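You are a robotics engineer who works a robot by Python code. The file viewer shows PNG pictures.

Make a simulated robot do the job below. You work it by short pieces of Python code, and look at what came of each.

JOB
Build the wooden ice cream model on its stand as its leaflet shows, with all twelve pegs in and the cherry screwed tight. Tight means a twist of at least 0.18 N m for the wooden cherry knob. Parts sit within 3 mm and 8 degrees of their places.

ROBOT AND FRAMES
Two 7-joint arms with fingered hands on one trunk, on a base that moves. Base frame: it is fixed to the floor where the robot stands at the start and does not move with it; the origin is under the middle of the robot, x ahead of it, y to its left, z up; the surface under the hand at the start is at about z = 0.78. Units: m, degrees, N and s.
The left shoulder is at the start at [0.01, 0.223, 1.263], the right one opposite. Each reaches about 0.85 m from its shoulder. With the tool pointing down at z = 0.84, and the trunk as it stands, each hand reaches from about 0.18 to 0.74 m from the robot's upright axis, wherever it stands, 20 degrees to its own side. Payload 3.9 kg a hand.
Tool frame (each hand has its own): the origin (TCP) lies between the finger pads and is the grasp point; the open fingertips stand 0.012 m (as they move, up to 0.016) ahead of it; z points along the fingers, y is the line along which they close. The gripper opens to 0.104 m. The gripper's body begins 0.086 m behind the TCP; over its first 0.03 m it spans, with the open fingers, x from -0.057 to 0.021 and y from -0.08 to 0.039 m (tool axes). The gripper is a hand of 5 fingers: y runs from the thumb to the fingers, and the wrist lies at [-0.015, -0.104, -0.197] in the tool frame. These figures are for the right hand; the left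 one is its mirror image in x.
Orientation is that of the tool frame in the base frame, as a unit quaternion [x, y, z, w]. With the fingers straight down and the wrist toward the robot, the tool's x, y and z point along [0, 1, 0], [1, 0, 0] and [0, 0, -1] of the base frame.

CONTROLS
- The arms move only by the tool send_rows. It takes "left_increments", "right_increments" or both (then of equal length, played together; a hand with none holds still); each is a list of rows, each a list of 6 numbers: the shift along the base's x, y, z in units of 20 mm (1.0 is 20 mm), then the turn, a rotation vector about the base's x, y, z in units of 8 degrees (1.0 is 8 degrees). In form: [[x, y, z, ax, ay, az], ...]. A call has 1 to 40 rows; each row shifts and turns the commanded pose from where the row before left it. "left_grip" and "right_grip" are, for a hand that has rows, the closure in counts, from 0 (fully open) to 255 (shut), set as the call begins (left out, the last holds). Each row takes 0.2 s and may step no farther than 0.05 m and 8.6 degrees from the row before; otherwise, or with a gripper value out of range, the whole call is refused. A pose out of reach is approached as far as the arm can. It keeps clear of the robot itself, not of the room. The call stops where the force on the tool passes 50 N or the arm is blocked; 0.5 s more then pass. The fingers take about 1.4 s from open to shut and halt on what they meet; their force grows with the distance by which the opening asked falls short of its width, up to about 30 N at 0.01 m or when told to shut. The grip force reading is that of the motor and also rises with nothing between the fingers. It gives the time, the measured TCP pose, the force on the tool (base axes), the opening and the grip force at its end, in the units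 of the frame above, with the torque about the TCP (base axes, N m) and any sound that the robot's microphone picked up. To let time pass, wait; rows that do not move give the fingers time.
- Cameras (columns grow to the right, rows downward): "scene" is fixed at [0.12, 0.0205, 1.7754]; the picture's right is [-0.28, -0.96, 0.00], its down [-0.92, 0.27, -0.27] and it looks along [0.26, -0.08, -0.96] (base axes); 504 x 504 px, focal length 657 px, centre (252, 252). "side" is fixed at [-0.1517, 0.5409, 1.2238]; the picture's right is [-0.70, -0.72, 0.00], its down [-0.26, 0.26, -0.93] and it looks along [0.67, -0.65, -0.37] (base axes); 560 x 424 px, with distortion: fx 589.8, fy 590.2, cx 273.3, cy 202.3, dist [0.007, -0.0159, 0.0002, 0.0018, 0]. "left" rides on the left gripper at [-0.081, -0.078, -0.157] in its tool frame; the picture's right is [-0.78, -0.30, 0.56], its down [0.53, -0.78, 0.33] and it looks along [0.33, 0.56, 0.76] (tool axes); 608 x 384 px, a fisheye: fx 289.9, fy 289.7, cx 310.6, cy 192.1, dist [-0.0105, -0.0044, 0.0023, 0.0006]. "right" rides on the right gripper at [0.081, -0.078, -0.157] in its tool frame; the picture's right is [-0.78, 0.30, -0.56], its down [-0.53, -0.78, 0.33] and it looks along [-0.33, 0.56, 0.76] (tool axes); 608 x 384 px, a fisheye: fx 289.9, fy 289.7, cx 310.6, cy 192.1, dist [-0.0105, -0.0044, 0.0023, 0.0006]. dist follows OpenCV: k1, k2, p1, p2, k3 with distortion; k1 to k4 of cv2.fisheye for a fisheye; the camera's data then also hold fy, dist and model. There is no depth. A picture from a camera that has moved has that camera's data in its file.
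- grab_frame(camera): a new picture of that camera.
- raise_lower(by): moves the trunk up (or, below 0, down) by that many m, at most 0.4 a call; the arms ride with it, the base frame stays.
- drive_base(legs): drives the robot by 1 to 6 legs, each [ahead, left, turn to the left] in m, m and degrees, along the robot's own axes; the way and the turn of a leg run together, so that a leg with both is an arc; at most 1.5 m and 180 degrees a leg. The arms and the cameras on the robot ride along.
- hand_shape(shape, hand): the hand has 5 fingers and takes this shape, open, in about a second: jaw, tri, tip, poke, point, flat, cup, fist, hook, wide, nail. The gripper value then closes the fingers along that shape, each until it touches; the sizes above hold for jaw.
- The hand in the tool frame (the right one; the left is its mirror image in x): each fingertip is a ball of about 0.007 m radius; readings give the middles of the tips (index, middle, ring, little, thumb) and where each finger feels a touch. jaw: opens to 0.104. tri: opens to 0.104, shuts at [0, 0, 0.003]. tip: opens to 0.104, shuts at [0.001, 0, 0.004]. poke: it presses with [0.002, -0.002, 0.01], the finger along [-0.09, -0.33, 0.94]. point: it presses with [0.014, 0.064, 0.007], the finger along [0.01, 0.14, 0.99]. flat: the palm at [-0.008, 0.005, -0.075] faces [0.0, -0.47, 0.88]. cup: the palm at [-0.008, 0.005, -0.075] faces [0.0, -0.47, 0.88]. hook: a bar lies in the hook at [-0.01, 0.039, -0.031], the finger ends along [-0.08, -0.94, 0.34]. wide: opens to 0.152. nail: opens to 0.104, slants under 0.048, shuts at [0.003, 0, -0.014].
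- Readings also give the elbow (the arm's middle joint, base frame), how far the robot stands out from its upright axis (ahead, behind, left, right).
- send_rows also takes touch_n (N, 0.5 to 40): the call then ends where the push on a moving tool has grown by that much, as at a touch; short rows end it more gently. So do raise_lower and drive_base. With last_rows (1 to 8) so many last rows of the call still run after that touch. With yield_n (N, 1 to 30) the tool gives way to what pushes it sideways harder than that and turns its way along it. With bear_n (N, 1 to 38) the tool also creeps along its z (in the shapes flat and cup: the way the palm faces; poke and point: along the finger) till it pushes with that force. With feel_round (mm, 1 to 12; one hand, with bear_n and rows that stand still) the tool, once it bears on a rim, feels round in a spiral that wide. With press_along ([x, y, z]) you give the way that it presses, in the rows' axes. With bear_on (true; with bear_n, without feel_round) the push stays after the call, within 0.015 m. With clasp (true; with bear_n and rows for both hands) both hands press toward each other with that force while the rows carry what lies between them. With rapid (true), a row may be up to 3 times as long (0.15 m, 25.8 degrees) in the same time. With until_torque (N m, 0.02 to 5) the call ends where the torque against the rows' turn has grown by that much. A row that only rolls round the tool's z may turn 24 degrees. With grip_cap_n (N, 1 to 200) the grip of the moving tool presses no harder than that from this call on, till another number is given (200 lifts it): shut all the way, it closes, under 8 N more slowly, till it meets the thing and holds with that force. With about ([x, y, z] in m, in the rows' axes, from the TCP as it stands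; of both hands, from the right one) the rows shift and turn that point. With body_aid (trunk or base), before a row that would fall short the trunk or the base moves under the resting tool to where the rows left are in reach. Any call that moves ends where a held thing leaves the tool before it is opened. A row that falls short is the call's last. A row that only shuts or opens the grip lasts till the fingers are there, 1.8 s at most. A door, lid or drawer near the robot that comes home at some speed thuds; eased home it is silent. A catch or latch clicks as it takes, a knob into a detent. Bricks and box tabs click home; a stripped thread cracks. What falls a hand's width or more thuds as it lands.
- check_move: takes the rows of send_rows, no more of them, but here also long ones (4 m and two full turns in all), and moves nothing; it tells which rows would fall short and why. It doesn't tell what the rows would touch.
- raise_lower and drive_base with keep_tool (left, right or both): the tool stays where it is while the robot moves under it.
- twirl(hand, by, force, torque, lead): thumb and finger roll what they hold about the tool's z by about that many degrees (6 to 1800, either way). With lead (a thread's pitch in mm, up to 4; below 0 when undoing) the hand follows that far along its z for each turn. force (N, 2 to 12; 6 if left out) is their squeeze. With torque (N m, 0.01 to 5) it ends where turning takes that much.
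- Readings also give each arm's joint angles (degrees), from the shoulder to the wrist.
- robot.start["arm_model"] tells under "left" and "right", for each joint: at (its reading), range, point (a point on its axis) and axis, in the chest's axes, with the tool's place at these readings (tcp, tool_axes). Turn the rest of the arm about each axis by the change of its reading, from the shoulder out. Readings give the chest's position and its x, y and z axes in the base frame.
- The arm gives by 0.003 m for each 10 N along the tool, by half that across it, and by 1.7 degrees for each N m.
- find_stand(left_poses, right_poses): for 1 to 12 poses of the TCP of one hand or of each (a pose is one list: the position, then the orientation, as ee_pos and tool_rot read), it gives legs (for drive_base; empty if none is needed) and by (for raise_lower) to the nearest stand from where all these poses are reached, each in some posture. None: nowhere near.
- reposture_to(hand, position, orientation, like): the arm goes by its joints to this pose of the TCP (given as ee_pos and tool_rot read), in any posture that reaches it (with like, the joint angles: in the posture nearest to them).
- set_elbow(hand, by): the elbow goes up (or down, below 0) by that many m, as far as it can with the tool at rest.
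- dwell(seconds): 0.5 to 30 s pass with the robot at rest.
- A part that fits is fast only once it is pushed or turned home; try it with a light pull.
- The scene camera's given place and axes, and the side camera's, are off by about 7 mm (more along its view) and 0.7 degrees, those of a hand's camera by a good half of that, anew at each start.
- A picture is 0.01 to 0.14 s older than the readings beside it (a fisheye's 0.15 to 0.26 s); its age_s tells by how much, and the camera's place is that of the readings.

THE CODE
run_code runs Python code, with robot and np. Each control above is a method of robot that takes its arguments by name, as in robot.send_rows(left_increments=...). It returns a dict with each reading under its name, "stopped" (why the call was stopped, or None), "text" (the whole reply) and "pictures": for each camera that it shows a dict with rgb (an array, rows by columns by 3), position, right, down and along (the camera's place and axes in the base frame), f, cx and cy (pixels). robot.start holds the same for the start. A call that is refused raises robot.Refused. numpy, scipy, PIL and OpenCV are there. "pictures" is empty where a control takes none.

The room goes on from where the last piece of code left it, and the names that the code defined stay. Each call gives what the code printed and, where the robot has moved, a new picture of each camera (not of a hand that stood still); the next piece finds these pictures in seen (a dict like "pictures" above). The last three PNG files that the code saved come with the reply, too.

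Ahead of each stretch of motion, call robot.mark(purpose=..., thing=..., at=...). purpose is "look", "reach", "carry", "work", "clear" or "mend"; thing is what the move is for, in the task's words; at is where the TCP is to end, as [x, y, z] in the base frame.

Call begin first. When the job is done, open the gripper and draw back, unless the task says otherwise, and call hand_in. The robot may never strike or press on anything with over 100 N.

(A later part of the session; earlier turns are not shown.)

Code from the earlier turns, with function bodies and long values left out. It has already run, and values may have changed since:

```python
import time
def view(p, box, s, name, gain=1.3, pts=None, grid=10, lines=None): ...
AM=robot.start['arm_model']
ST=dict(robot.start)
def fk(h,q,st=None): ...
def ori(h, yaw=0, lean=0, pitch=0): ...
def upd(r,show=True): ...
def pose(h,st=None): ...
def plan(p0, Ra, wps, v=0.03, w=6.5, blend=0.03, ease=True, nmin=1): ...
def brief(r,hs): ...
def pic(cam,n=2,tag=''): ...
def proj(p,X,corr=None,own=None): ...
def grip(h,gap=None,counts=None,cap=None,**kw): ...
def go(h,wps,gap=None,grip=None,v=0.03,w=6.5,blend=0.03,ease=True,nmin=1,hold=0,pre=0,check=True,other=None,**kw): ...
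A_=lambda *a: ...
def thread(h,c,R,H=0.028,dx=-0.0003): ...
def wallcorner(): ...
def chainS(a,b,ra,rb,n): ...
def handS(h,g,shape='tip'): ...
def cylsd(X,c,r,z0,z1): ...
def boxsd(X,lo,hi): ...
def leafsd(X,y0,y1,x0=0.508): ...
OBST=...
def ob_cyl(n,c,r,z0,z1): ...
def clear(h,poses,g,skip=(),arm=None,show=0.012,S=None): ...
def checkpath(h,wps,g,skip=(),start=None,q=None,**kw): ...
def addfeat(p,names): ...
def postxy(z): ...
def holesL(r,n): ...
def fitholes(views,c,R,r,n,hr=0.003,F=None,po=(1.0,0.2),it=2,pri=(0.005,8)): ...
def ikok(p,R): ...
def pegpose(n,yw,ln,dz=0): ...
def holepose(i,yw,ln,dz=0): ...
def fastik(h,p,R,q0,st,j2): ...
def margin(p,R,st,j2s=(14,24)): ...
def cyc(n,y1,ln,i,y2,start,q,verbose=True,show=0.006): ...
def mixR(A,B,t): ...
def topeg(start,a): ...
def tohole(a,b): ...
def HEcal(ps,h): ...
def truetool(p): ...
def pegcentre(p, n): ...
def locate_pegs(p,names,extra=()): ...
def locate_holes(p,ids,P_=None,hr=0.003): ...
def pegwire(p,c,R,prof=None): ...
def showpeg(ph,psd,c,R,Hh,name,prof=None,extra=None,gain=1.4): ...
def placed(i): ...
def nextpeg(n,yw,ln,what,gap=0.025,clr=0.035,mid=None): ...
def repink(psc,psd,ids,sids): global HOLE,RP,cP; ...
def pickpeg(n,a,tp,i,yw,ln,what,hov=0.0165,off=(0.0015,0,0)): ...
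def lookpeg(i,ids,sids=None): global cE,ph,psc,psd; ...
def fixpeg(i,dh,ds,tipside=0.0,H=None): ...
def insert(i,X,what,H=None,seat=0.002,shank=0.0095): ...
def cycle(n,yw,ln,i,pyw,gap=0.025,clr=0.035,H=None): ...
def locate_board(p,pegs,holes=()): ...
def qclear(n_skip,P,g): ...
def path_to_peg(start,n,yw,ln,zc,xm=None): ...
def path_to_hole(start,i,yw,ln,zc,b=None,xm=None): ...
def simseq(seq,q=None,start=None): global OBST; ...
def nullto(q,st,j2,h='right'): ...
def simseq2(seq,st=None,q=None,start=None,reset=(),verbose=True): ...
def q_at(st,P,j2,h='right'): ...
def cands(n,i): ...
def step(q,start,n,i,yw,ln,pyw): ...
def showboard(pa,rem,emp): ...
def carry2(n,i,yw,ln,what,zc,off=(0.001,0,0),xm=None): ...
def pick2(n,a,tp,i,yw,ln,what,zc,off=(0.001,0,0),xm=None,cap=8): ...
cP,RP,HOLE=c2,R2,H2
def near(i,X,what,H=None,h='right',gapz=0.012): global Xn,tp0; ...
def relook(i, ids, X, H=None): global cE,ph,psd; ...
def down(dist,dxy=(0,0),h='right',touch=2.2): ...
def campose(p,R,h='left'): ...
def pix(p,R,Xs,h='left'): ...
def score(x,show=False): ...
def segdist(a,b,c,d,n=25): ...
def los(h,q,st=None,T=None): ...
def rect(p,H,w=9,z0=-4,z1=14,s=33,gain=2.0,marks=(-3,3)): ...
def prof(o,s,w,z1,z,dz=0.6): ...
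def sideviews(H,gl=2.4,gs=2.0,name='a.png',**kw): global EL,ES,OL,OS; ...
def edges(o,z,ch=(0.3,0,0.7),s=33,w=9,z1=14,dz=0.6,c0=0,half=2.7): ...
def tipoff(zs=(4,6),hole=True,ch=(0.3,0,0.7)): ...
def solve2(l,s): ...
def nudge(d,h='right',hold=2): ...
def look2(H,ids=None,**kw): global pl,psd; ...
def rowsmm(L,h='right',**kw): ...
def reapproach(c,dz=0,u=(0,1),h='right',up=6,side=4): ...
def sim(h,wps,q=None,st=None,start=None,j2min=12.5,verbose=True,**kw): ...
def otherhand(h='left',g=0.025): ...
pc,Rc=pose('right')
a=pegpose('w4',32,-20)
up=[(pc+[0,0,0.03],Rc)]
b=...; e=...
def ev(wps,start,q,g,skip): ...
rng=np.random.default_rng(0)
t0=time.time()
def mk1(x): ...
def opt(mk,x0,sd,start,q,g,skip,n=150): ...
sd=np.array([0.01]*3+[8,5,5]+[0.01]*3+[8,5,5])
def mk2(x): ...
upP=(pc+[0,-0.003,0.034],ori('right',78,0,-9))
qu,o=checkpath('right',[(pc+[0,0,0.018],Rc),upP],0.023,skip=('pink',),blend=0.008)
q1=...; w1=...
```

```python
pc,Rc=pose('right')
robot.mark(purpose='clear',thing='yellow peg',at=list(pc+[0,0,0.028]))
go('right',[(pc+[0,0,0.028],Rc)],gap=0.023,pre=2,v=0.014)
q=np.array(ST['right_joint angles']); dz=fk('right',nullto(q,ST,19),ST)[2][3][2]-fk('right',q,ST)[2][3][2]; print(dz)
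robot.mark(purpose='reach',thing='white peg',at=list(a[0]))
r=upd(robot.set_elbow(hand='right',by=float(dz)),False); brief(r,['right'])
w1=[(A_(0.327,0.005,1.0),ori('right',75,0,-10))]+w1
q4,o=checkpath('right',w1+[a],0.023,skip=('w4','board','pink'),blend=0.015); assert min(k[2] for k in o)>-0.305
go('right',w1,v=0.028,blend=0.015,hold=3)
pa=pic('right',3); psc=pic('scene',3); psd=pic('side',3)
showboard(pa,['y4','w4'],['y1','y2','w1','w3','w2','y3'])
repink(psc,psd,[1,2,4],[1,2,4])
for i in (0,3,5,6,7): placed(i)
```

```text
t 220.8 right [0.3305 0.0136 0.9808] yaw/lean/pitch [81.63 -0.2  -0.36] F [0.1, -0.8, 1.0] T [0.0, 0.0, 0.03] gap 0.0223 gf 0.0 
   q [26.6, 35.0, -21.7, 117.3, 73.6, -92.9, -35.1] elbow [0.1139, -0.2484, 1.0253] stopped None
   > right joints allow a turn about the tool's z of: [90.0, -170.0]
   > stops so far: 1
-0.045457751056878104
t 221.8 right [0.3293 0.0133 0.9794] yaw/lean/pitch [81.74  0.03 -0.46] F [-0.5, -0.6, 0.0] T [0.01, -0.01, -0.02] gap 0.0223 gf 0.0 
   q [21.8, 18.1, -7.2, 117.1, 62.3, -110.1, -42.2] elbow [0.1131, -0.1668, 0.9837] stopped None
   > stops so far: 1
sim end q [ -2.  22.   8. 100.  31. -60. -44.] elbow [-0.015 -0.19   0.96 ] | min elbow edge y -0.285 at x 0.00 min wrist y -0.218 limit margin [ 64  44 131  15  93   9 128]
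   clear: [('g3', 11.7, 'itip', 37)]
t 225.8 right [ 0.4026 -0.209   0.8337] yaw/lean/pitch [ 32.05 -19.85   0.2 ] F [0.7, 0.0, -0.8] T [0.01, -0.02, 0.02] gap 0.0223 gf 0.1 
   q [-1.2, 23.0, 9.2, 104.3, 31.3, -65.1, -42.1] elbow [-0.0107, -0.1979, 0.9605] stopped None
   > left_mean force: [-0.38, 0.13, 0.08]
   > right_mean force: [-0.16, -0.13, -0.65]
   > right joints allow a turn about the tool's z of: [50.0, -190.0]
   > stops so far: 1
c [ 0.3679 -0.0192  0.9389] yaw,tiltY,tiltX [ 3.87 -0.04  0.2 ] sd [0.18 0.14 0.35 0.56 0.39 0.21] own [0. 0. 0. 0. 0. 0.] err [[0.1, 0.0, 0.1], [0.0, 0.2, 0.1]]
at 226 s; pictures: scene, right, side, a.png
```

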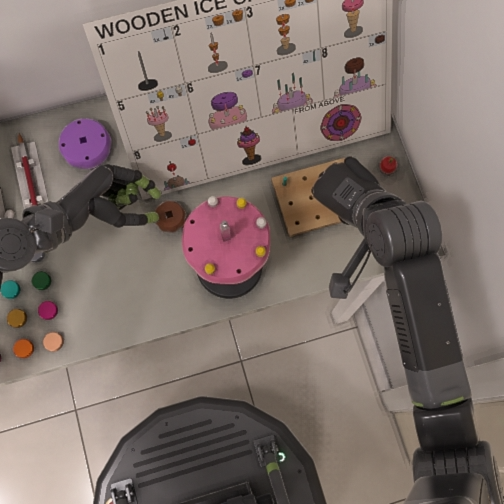

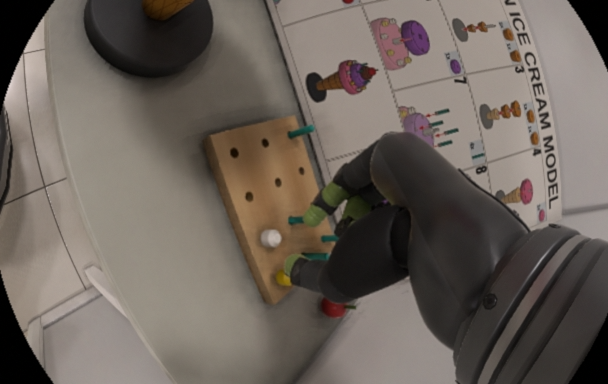

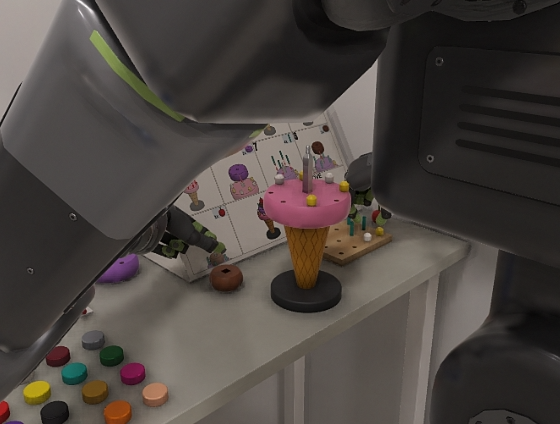

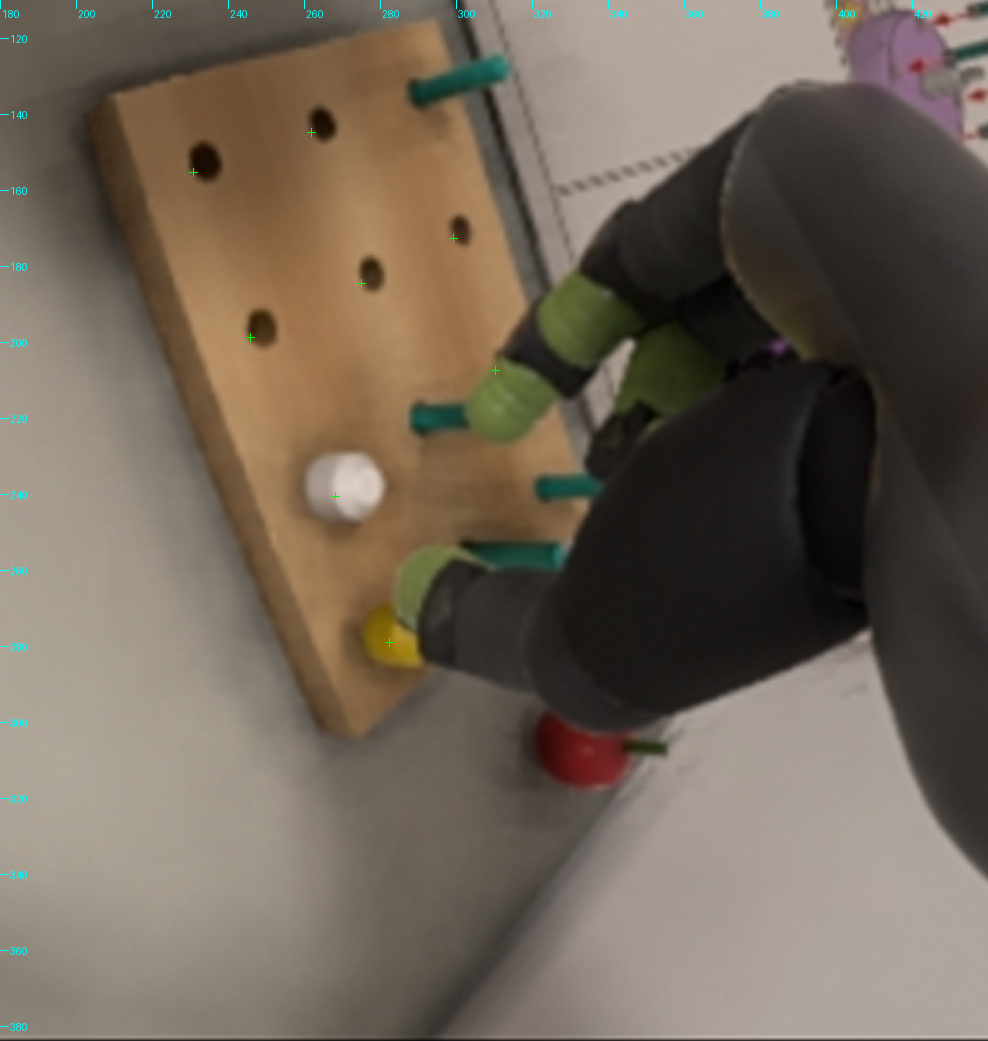

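```python
tp=locate_board(pa,['w4'],['y2','w3','y3','y1','w1'])
def pinch(n,a,tp,cap=5,dz=0.0003,minsep=0.021):
    assert np.linalg.norm(tp-pose('right')[0])<0.004
    pc,Rc=pose('right'); d=a[0]-tp+[0,0,dz]
    go('right',[(pc+d*[1,1,0]+[0,0,-0.012],a[1]),(pc+d,a[1])],v=0.009,blend=0.003,hold=1)
    r=grip('right',counts=255,cap=cap); T=np.array(r['right_fingertips'])
    assert np.linalg.norm(T[0]-T[4])>minsep
    OBST.pop(n,None)
pinch('w4',a,tp)
b=holepose(4,80,-20,0.0165); b=(b[0]-b[1]@A_(0.001,0,0),b[1]); pc,Rc=pose('right')
wps=[(pc+[0,0,0.04],Rc),(A_(0.38,-0.175,0.955),ori('right',38,-24,0)),(A_(0.33,-0.088,0.99),ori('right',62,-20,0)),(b[0]+[0,-0.012,0.014],b[1]),(b[0]+[0,0,0.004],b[1]),b]
q,o=checkpath('right',wps,0.01,skip=('board','pink'),blend=0.012); assert min(k[2] for k in o)>-0.312
robot.mark(purpose='carry',thing='white peg',at=list(holepose(4,80,-20)[0]))
go('right',wps,v=0.026,blend=0.01,hold=3)
pl=pic('left',8); locate_holes(pl,[1,2]); look2(HOLE[4],[1,2],z1=18)
view(pl,(430,130,608,384),4,'b.png',1.3,pts=proj(pl,np.array(HOLE)),grid=20)
```

```text
own [-1.4  1.5 -0.9] [-0.14 -0.12 -0.11] {'w4': 0.3, 'y2': 0.3, 'w3': 0.2, 'y3': 0.3, 'y1': 0.2, 'w1': 0.3}
true - read [-1.9 -1.4 -0.2]
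t 227.2 right [ 0.4039 -0.2065  0.8054] yaw/lean/pitch [ 32.08 -20.15   0.03] F [-0.1, -0.6, 0.0] T [0.0, 0.02, -0.02] gap 0.0223 gf 0.1 
   q [-1.9, 21.8, 8.0, 100.3, 30.6, -59.8, -43.9] elbow [-0.0142, -0.1899, 0.9603] stopped None
   > right joints allow a turn about the tool's z of: [40.0, -190.0]
   > stops so far: 1
t 228.1 right [ 0.4033 -0.2056  0.8058] yaw/lean/pitch [ 31.8  -20.21  -0.17] F [0.1, -0.1, 0.4] T [0.0, 0.01, 0.01] gap 0.0008 gf 4.2 
   q [-1.9, 21.8, 8.0, 100.4, 30.6, -59.8, -43.8] elbow [-0.0142, -0.1899, 0.9603] stopped None
   > left_mean force: [0.02, -0.3, 0.11]
   > right_mean force: [0.13, 0.05, 0.9]
   > right_touch: [[0.0009, 0.005, 0.0054], -, -, -, [0.0003, -0.0068, 0.0046]]
   > right joints allow a turn about the tool's z of: [40.0, -190.0]
   > stops so far: 1
   tips [[0.0005, 0.0106, 0.0048], [-0.009, -0.0041, -0.0469], [-0.0255, -0.0069, -0.054], [-0.0356, -0.0081, -0.0614], [-0.0001, -0.0128, 0.0051]]
sim end q [  6.  29.  -4. 132.  56. -91. -52.] elbow [ 0.025 -0.223  0.981] | min elbow edge y -0.307 at x 0.02 min wrist y -0.215 limit margin [ 64  45 137  10 106  23 120]
   clear: ('g3', 15)
t 232.1 right [ 0.3174 -0.0234  0.9673] yaw/lean/pitch [ 79.75 -19.66  -0.03] F [0.0, -0.1, -0.6] T [-0.03, -0.03, -0.01] gap 0.0096 gf 2.9 
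   q [6.0, 28.8, -4.1, 132.0, 56.4, -91.4, -51.5] elbow [0.0249, -0.2231, 0.9796] stopped None
   > left_mean force: [0.09, 0.03, 0.3]
   > right_mean force: [-0.34, 0.37, -0.19]
   > right_touch: [[0.0006, 0.0049, 0.0032], -, -, -, [0.0013, -0.0068, 0.0035]]
   > right joints allow a turn about the tool's z of: [50.0, -230.0]
   > stops so far: 1
own [-1.3  0.8 -1.1] [-0.07 -0.03  0.05] {1: 0.1, 2: 0.1}
own [-1.3  0.8 -1.1] [-0.07 -0.03  0.05] {1: 0.1, 2: 0.1}
left e [-0.89  0.46  0.  ] side e [-0.77 -0.64  0.  ]
at 232 s; pictures: scene, right, side, a.png, b.png
```

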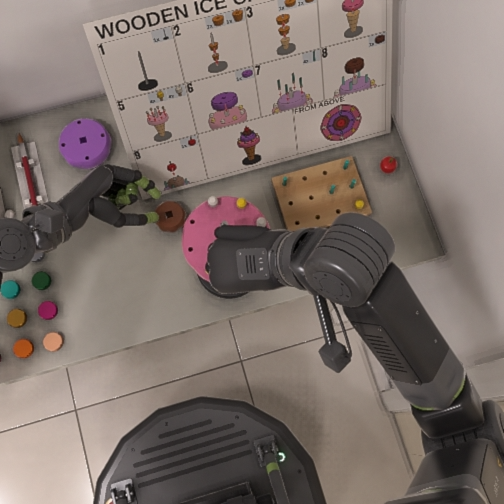

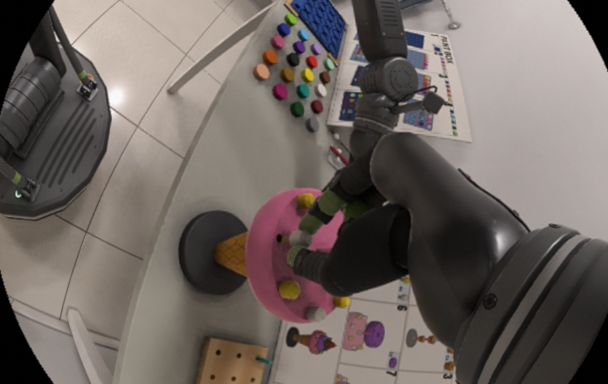

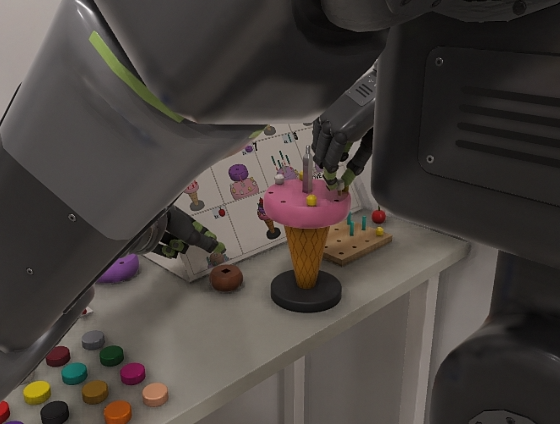

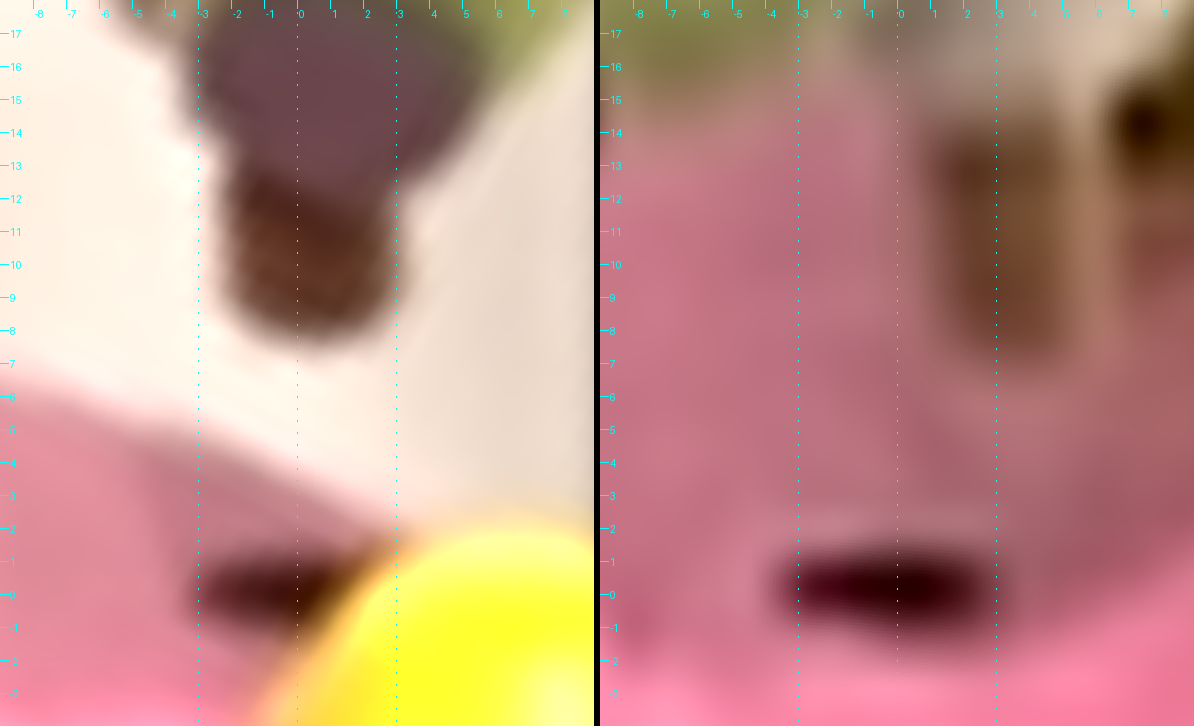

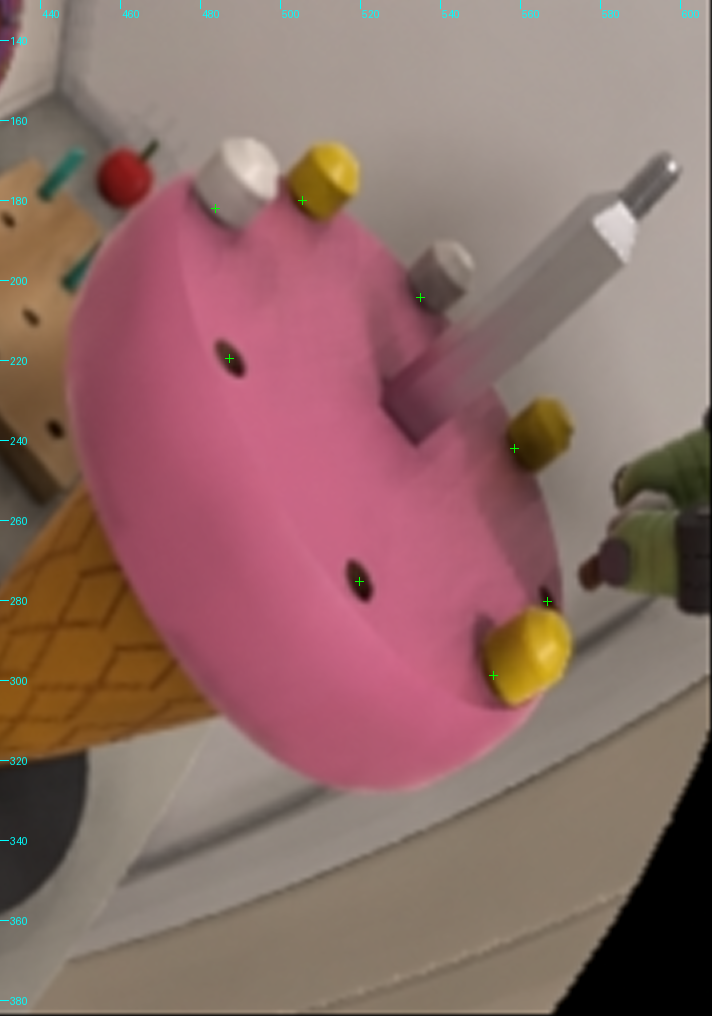

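```python
d=solve2(0.45,3.9); print(d)
robot.mark(purpose='work',thing='white peg',at=list(pose('right')[0]+[-d[0]/1e3,-d[1]/1e3,-0.015]))
rowsmm([[-d[0]/2,-d[1]/2,-2]]*2+[[0,0,-2],[0,0,0],[0,0,0]]); look2(HOLE[4],[1,2]); tipoff((3.5,5),hole=True)
```

```text
[-2.2515 -3.3933]
t 233.2 [0.3196, -0.0201, 0.9608] [5.7, 28.4, -5.0, 131.2, 55.4, -90.4, -52.0] F [-0.4, 0.0, 0.2] [0.18, 0.29, -0.11] gf 3.2 None
own [-1.3  0.9 -1.1] [-0.07 -0.03  0.06] {1: 0.1, 2: 0.1}
left e [-0.89  0.46  0.  ] side e [-0.77 -0.64  0.  ]
left [(3.5, 0.26, 5.36), (5, 0.64, 6.62)] hole (-0.75, 4.84)
side [(3.5, -0.64, 5.55), (5, -0.5, 6.0)] hole (-0.25, 6.71)
at 233 s; pictures: scene, right, side, a.png
```

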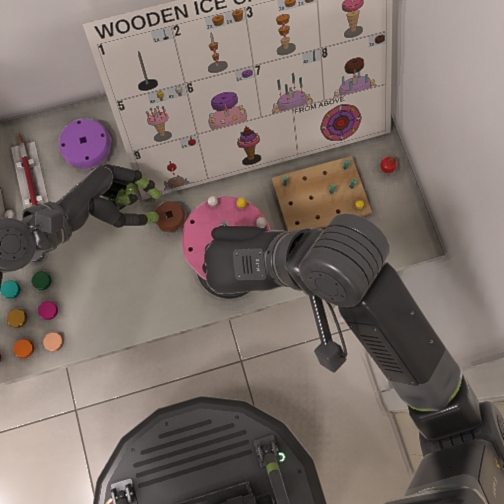

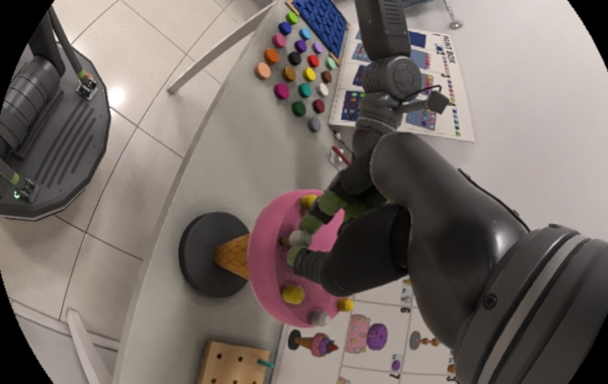

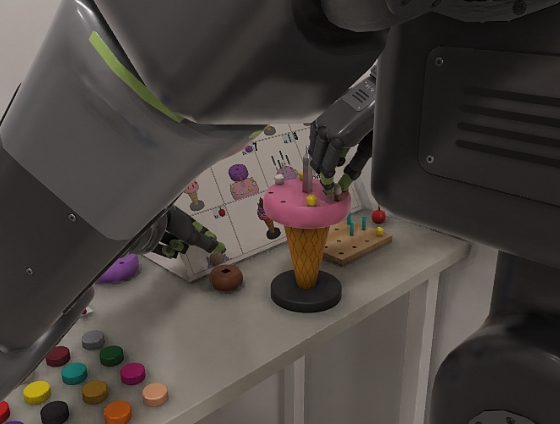

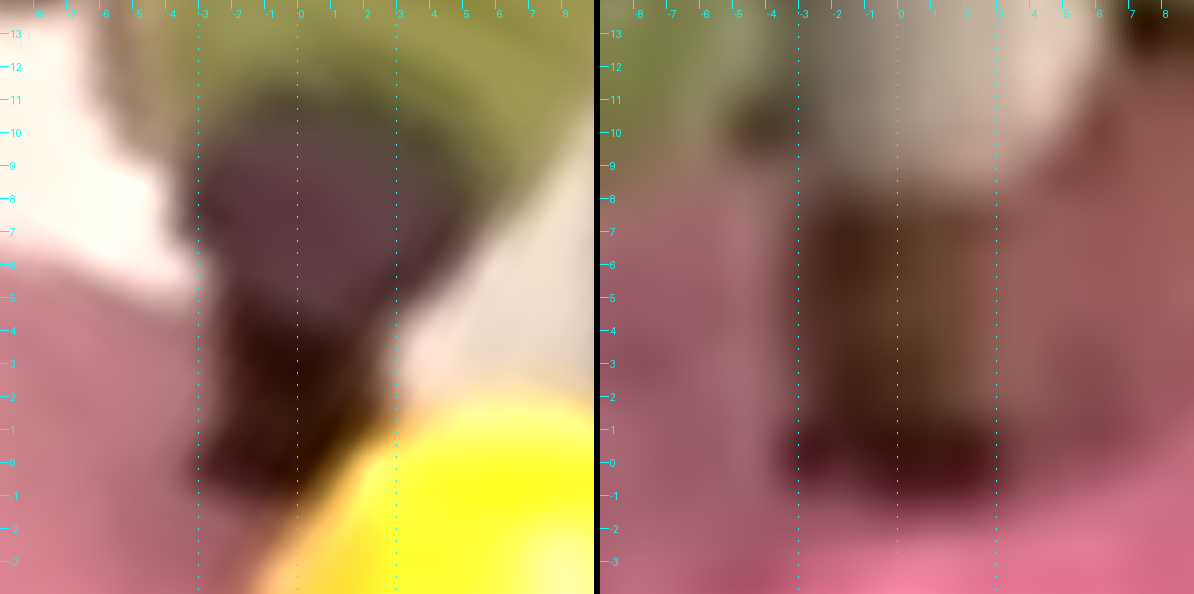

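```python
r=rowsmm([[0,0,-0.45]]*7+[[0,0,-0.75]]*7,touch_n=1.4); look2(HOLE[4],[1,2],z1=18)
```

```text
t 236.2 [0.321, -0.0202, 0.9531] [4.7, 28.3, -5.4, 130.5, 54.6, -89.1, -53.0] F [-0.3, -0.2, 0.5] None gf 3.2 None
own [-1.2  0.8 -0.9] [-0.07 -0.04  0.05] {1: 0.1, 2: 0.1}
left e [-0.89  0.46  0.  ] side e [-0.77 -0.64  0.  ]
at 236 s; pictures: scene, right, side, a.png
```

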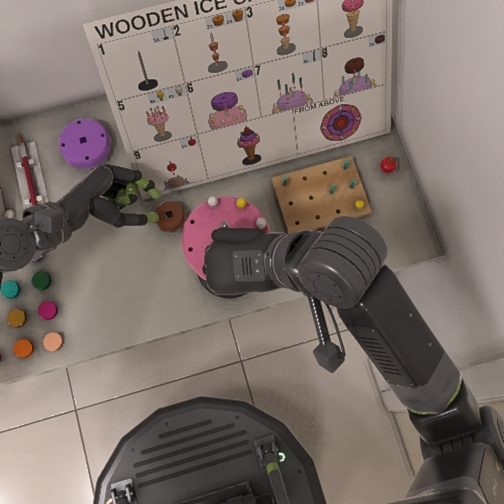

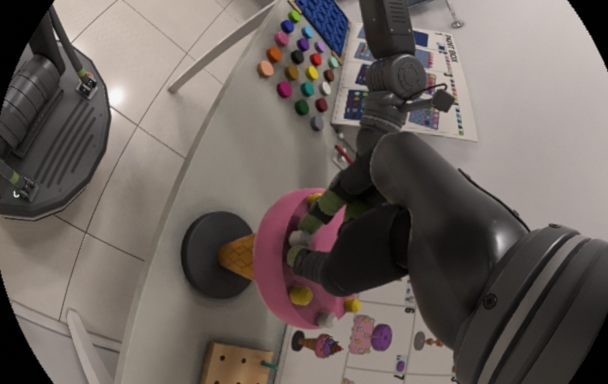

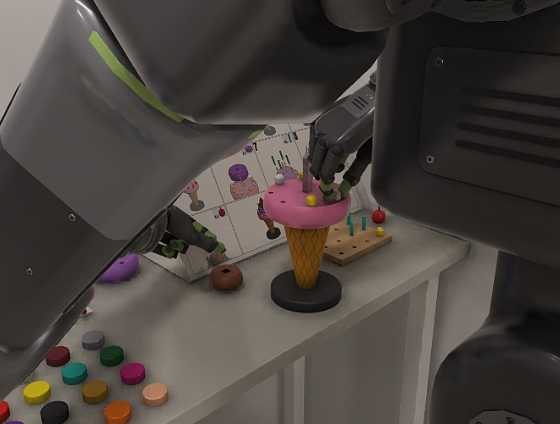

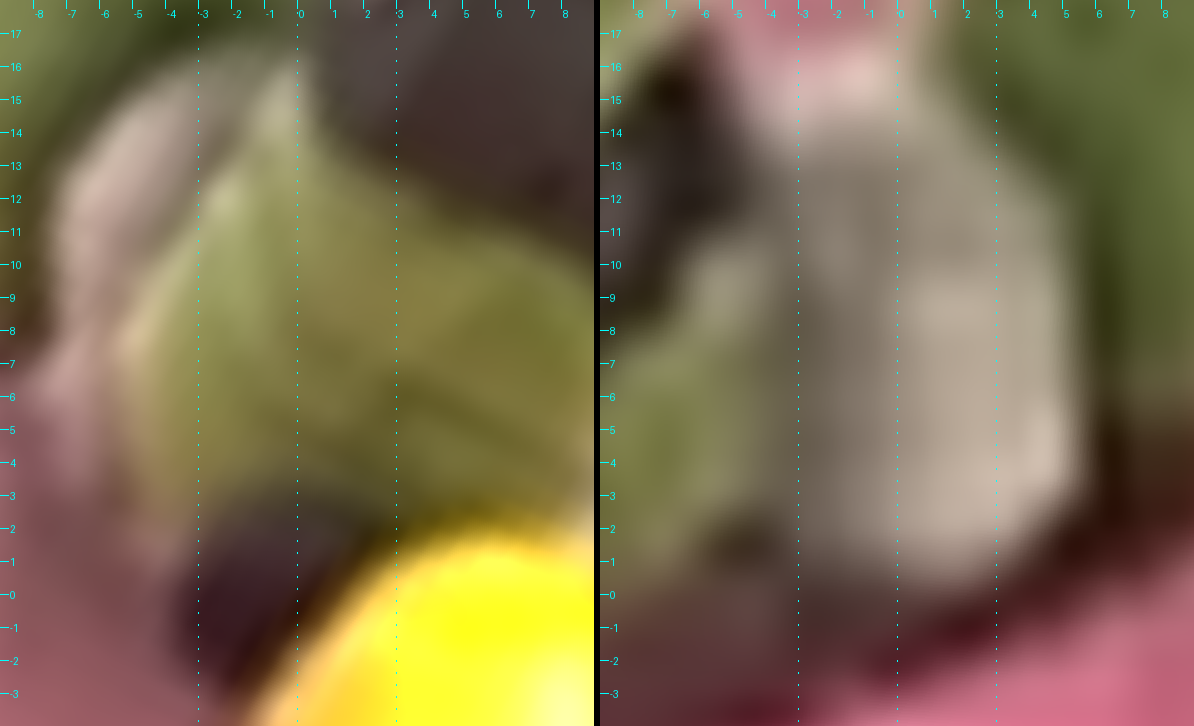

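```python
placed(4); pc,Rc=pose('right')
print([(yw,int(1e3*qclear(('y4','board'),pegpose('y4',yw,0),0.023)[0])) for yw in range(-60,31,10)])
print([(yw,int(1e3*qclear(('y4','board'),pegpose('y4',yw,-10),0.023)[0])) for yw in range(-60,41,10)])
for yw,ln,pyw in ((-45,0,8),(25,-12,8)):
    a=pegpose('y4',yw,ln)
    w1=[(pc+[0,0,0.03],Rc),(A_(0.325,-0.07,0.995),mixR(Rc,a[1],0.3)),(A_(0.37,-0.17,0.96),mixR(Rc,a[1],0.7)),(a[0]+[0,0,0.075],a[1]),(a[0]+[0,0,0.028],a[1])]
    q4,o=checkpath('right',w1+[a],0.023,skip=('y4','board','pink'),blend=0.015)
    b=holepose(1,pyw,ln,0.0165); e=holepose(1,pyw,ln,0.001)
    w2=[(a[0]+[0,0,0.045],a[1]),(A_(0.42,-0.17,0.95),mixR(a[1],b[1],0.4)),(A_(0.44,-0.07,1.012),ori('right',pyw-5,ln,0)),(A_(0.43,0.01,1.012),b[1]),(b[0]+[0,0,0.015],b[1]),b]
    q5,o=checkpath('right',w2+[e],0.01,skip=('y4','board','pink'),blend=0.012,start=a,q=q4); print()
```

```text
[(-60, 15), (-50, 12), (-40, 8), (-30, 4), (-20, 1), (-10, 0), (0, 0), (10, 2), (20, 4), (30, -11)]
[(-60, 13), (-50, 9), (-40, 5), (-30, 2), (-20, 0), (-10, 0), (0, 1), (10, 4), (20, 8), (30, 10), (40, 2)]
sim end q [  4.  13.   9.  98. -11. -75.  38.] elbow [ 0.022 -0.139  0.948] | min elbow edge y -0.293 at x 0.03 min wrist y -0.180 limit margin [ 67  36 136   5 108  21 119]
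   clear: [('peg4', 1.9, 'ttip', 0), ('peg3', 2.4, 'itip', 0), ('post', 8.7, 'curled', 0), ('peg5', 9.8, 'ttip', 0), ('g4', 10.8, 'index', 40)]
sim end q [ 24.  25. -31. 121.  18. -93.  32.] elbow [ 0.114 -0.196  0.996] | min elbow edge y -0.273 at x 0.14 min wrist y -0.180 limit margin [ 71  36 116  22 140  14 134]
   clear: ('g4', 12)

sim end q [  1.  23.  14.  94.  37. -64. -42.] elbow [ 0.002 -0.198  0.965] | min elbow edge y -0.305 at x 0.02 min wrist y -0.263 limit margin [ 67  46 132  10 108  21 119]
   clear: [('peg4', 1.9, 'ttip', 0), ('peg3', 2.4, 'itip', 0), ('post', 8.7, 'curled', 0), ('peg5', 9.8, 'ttip', 0), ('g3', 9.9, 'index', 39), ('g4', 10.2, 'itip', 37)]
sim end q [  21.   14.  -30.  120.   -1. -101.   19.] elbow [ 0.109 -0.132  0.971] | min elbow edge y -0.279 at x 0.01 min wrist y -0.263 limit margin [ 67  33 117  23 127   7 130]
   clear: ('g4', 14)
at 236 s; pictures: none, as the robot has not moved
```

```python
robot.mark(purpose='reach',thing='yellow peg',at=list(a[0]))
go('right',w1,gap=0.0215,pre=2,v=0.026,blend=0.012,hold=3)
pa=pic('right',3); psc=pic('scene',3); psd=pic('side',3)
showboard(pa,['y4'],['y1','y2','w1','w3','w2','y3','w4'])
repink(psc,psd,[1,2],[1,2])
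for i in (0,3,4,5,6,7): placed(i)
```

```text
t 241.4 right [ 0.3988 -0.243   0.8307] yaw/lean/pitch [ 25.31 -12.23   0.  ] F [-0.4, -0.1, 0.0] T [0.0, -0.02, 0.02] gap 0.0211 gf 0.0 
   q [1.1, 24.0, 14.7, 98.9, 36.6, -68.6, -40.0] elbow [0.0018, -0.2031, 0.9661] stopped None
   > left_mean force: [0.06, -0.01, -0.08]
   > right_mean force: [-0.11, 0.04, -0.05]
   > right joints allow a turn about the tool's z of: [60.0, -170.0]
   > stops so far: 1
c [ 0.368  -0.0191  0.9389] yaw,tiltY,tiltX [ 3.19 -0.2   0.1 ] sd [0.34 0.2  0.78 0.93 0.6  0.39] own [0. 0. 0. 0. 0. 0.] err [[0.1, 0.1], [0.0, 0.1]]
at 241 s; pictures: scene, right, side, a.png
```

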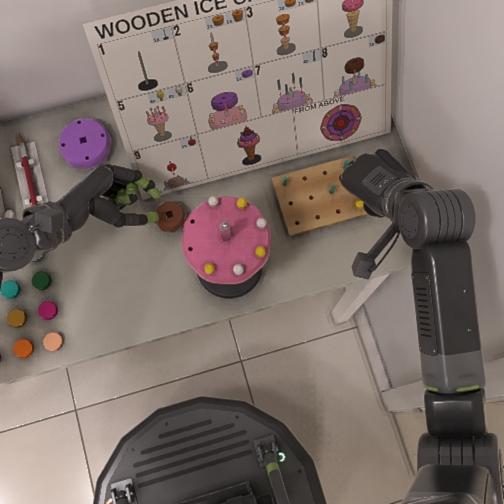

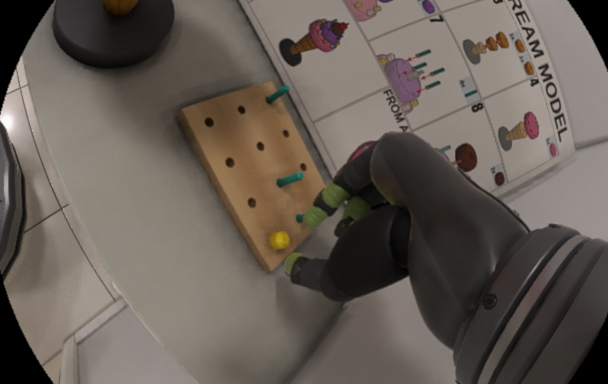

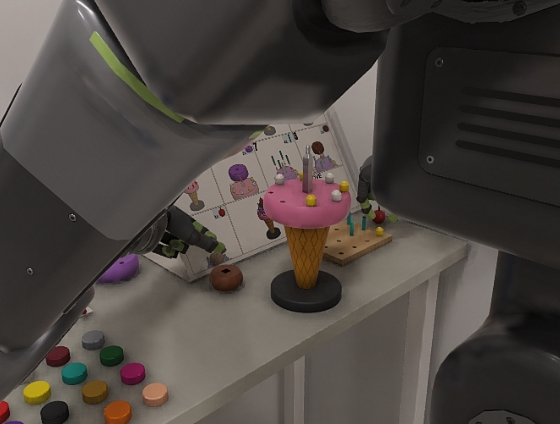

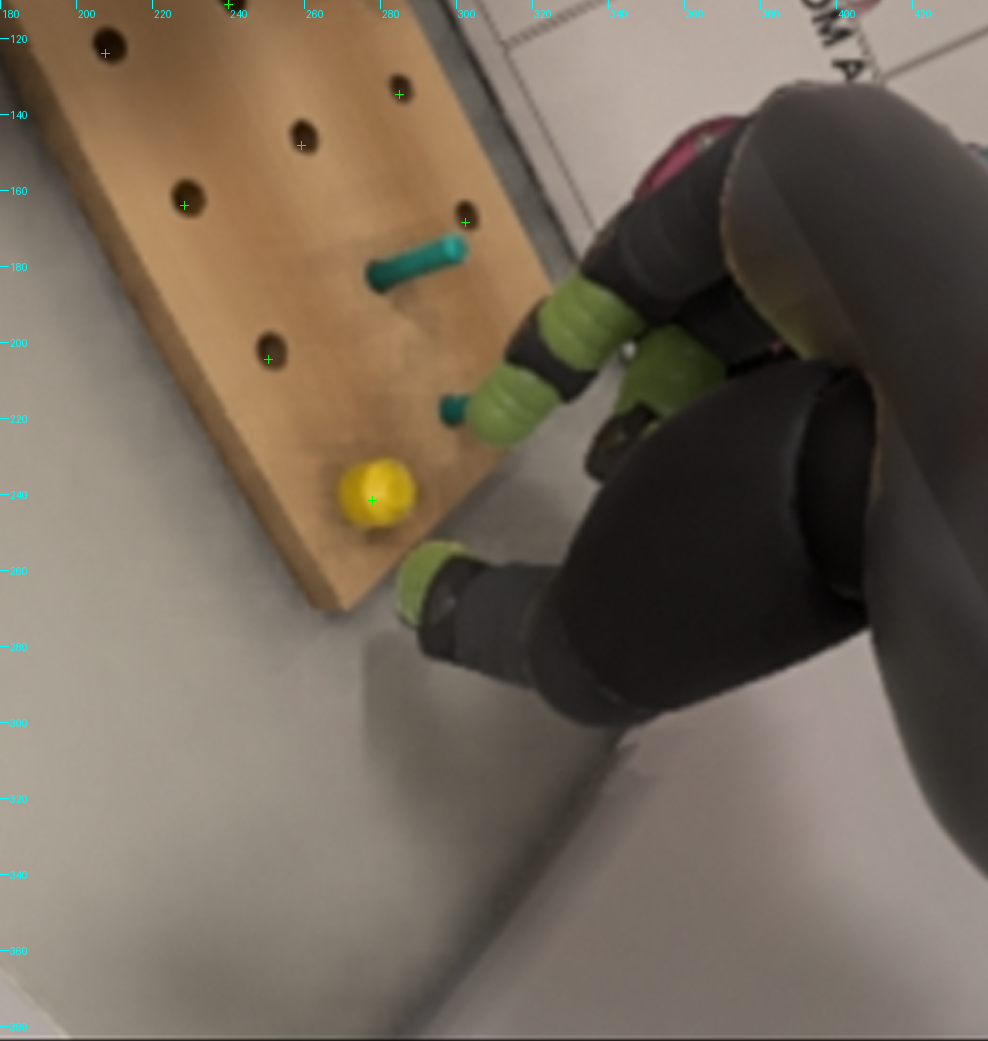

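```python
tp=locate_board(pa,['y4'],['y2','y3','y1','w1','w4'])
pl=pic('left',8); locate_holes(pl,[1,2])
pinch('y4',a,tp)
b=holepose(1,8,-12,0.0165); b=(b[0]-b[1]@A_(0.001,0,0),b[1]); pc,Rc=pose('right')
wps=[(pc+[0,0,0.045],Rc),(A_(0.42,-0.17,0.95),mixR(Rc,b[1],0.4)),(A_(0.44,-0.07,1.012),ori('right',5,-12,-4)),(A_(0.43,0.01,1.012),ori('right',8,-12,-4)),(b[0]+[0,0,0.015],b[1]),b]
q,o=checkpath('right',wps,0.01,skip=('board','pink'),blend=0.012); assert min(k[2] for k in o)>-0.312
robot.mark(purpose='carry',thing='yellow peg',at=list(holepose(1,8,-12)[0]))
go('right',wps,v=0.026,blend=0.01,hold=3)
look2(HOLE[1],[1,2],z1=18)
view(pl,(430,130,608,384),4,'b.png',1.3,pts=proj(pl,np.array(HOLE)),grid=20)
```

```text
own [-0.5  1.3 -0.1] [-0.11  0.01 -0.06] {'y4': 0.2, 'y2': 0.3, 'y3': 0.2, 'y1': 0.2, 'w1': 0.4, 'w4': 0.2}
true - read [-0.6 -1.  -0.5]
own [-1.4  0.8 -1. ] [-0.03 -0.03  0.1 ] {1: 0.1, 2: 0.1}
t 242.7 right [ 0.4025 -0.2408  0.8054] yaw/lean/pitch [ 25.31 -12.23   0.  ] F [0.0, -0.4, -0.8] T [-0.03, -0.03, -0.02] gap 0.0211 gf 0.0 
   q [1.2, 23.0, 13.5, 94.9, 36.3, -64.6, -41.9] elbow [0.0006, -0.2009, 0.9606] stopped None
   > right joints allow a turn about the tool's z of: [60.0, -170.0]
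   > stops so far: 1
t 244.0 right [ 0.4024 -0.2409  0.8055] yaw/lean/pitch [ 25.31 -12.23   0.  ] F [0.1, -0.5, -0.1] T [-0.03, 0.01, 0.02] gap 0.0076 gf 5.0 
   q [1.2, 23.0, 13.6, 94.9, 36.3, -64.6, -41.9] elbow [0.0006, -0.2009, 0.9606] stopped None
   > left_mean force: [0.21, -0.08, 0.13]
   > right_mean force: [-0.18, 0.11, 0.55]
   > right_touch: [[0.001, 0.0076, 0.0036], -, -, -, [0.0001, -0.0062, 0.0028]]
   > right joints allow a turn about the tool's z of: [60.0, -170.0]
   > stops so far: 1
   tips [[0.0005, 0.0115, 0.0039], [-0.0088, -0.0043, -0.0516], [-0.0252, -0.0076, -0.0591], [-0.036, -0.008, -0.0645], [-0.0005, -0.0129, 0.0032]]
sim end q [  23.   13.  -29.  121.   -1. -104.   18.] elbow [ 0.119 -0.13   0.975] | min elbow edge y -0.279 at x 0.01 min wrist y -0.261 limit margin [ 67  34 118  22 128   9 130]
   clear: ('g4', 14)
t 248.4 right [0.4014 0.0195 0.969 ] yaw/lean/pitch [  7.65 -11.86   0.14] F [0.7, -0.1, 0.7] T [0.0, 0.01, -0.03] gap 0.0075 gf 5.0 
   q [23.9, 14.0, -30.1, 121.2, 0.5, -104.2, 19.3] elbow [0.1227, -0.1327, 0.9771] stopped None
   > left_mean force: [0.07, -0.02, -0.14]
   > right_mean force: [0.06, -0.07, -0.04]
   > right_touch: [[0.001, 0.0068, 0.0043], -, -, -, [0.0012, -0.006, 0.0035]]
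   > right joints allow a turn about the tool's z of: [50.0, -230.0]
   > stops so far: 1
own [0.  1.  0.9] [-0.24 -0.11 -0.15] {1: 0.4, 2: 0.3}
left e [-0.99  0.11  0.  ] side e [-0.69 -0.73  0.  ]
at 248 s; pictures: scene, right, side, a.png, b.png
```

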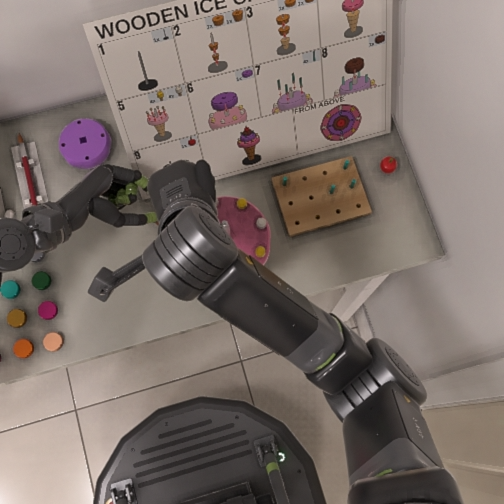

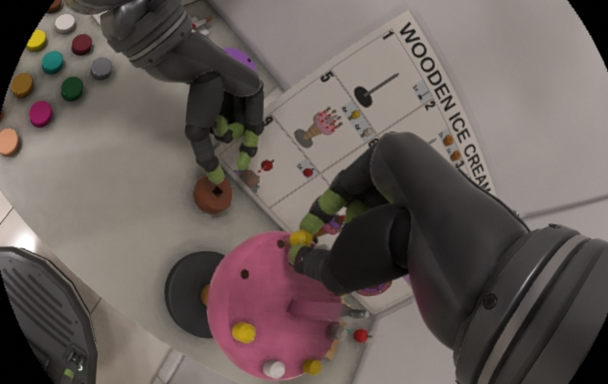

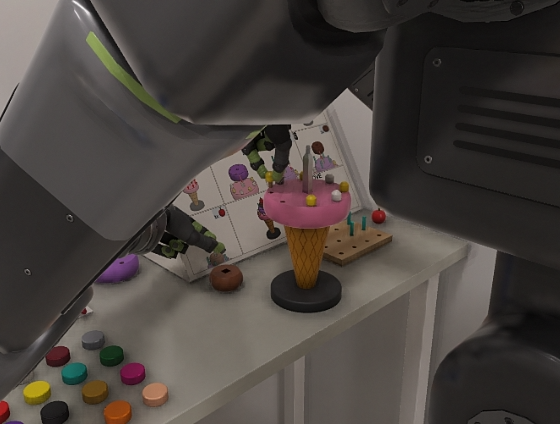

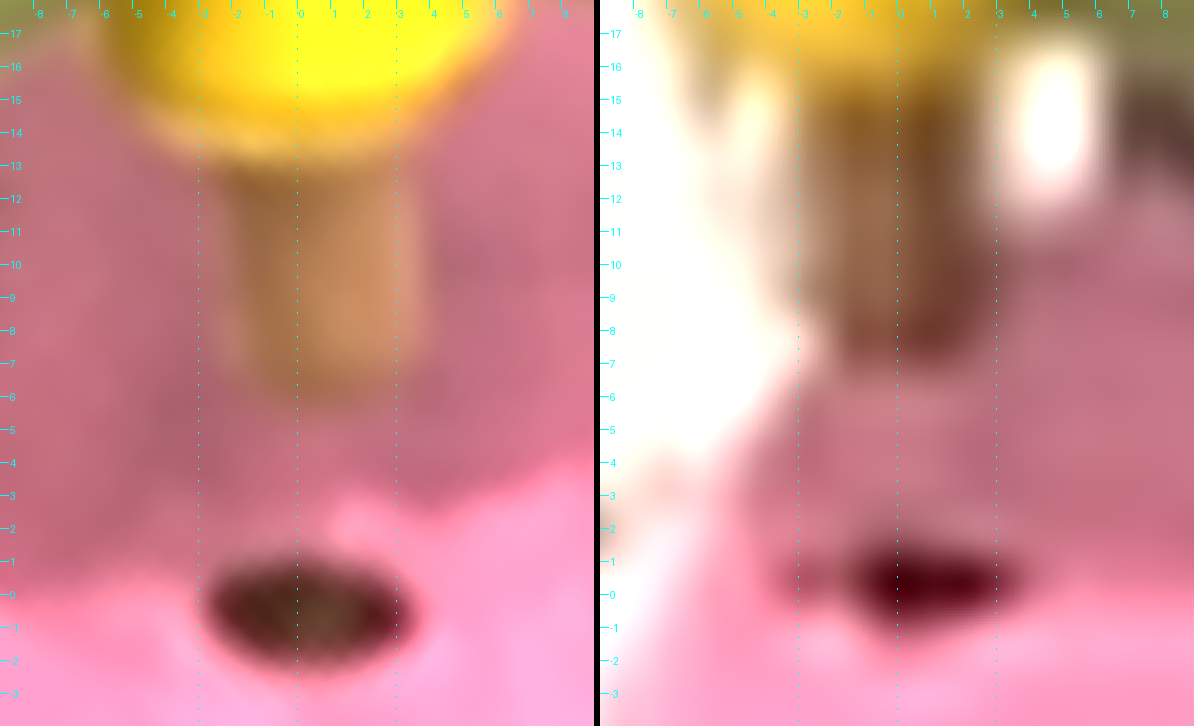

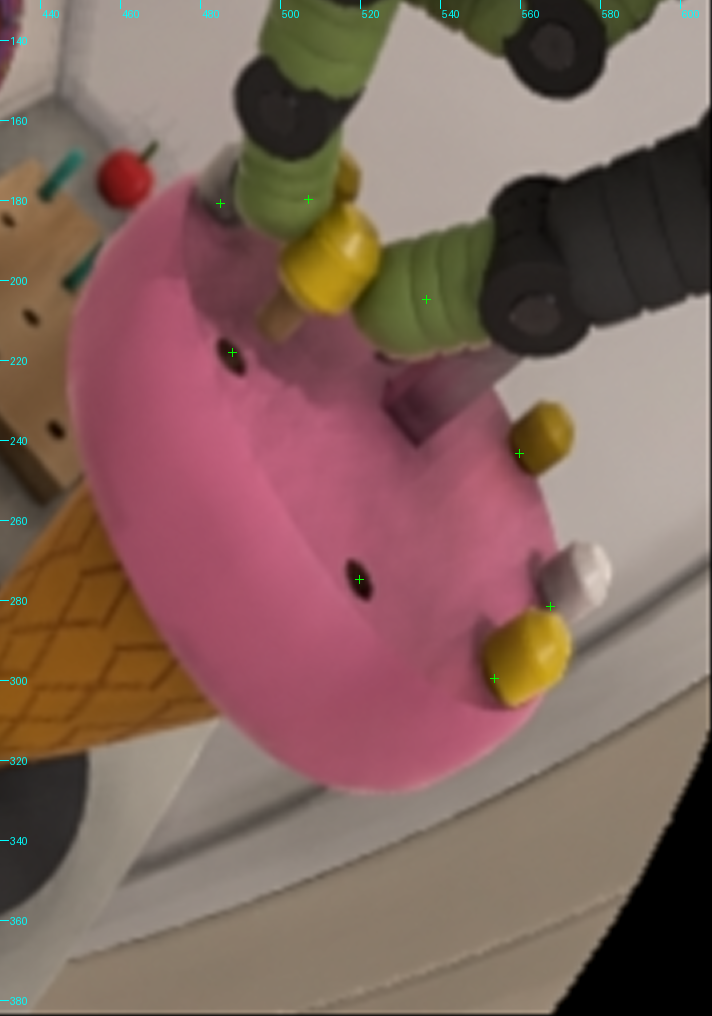

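```python
d=solve2(0.65,0.0); print(d)
robot.mark(purpose='work',thing='yellow peg',at=list(pose('right')[0]+[-d[0]/1e3,-d[1]/1e3,-0.015]))
rowsmm([[-d[0]/2,-d[1]/2,-1.8]]*2+[[0,0,-1.7],[0,0,0],[0,0,0]]); look2(HOLE[1]); tipoff((3.5,5),hole=True,ch=(0,0,1))
```

```text
[-0.59   0.559]
t 249.5 [0.4032, 0.018, 0.9634] [23.4, 14.2, -30.0, 120.6, 0.5, -103.0, 19.4] F [-0.1, -0.1, 0.2] [0.35, 0.04, 0.05] gf 5.1 None
left e [-0.99  0.11  0.  ] side e [-0.69 -0.73  0.  ]
left [(3.5, -0.68, 5.18), (5, -0.9, 5.52)] hole (0.09, 6.14)
side [(3.5, -0.77, 7.07), (5, -0.45, 6.76)] hole (0.17, 6.19)
at 250 s; pictures: scene, right, side, a.png
```

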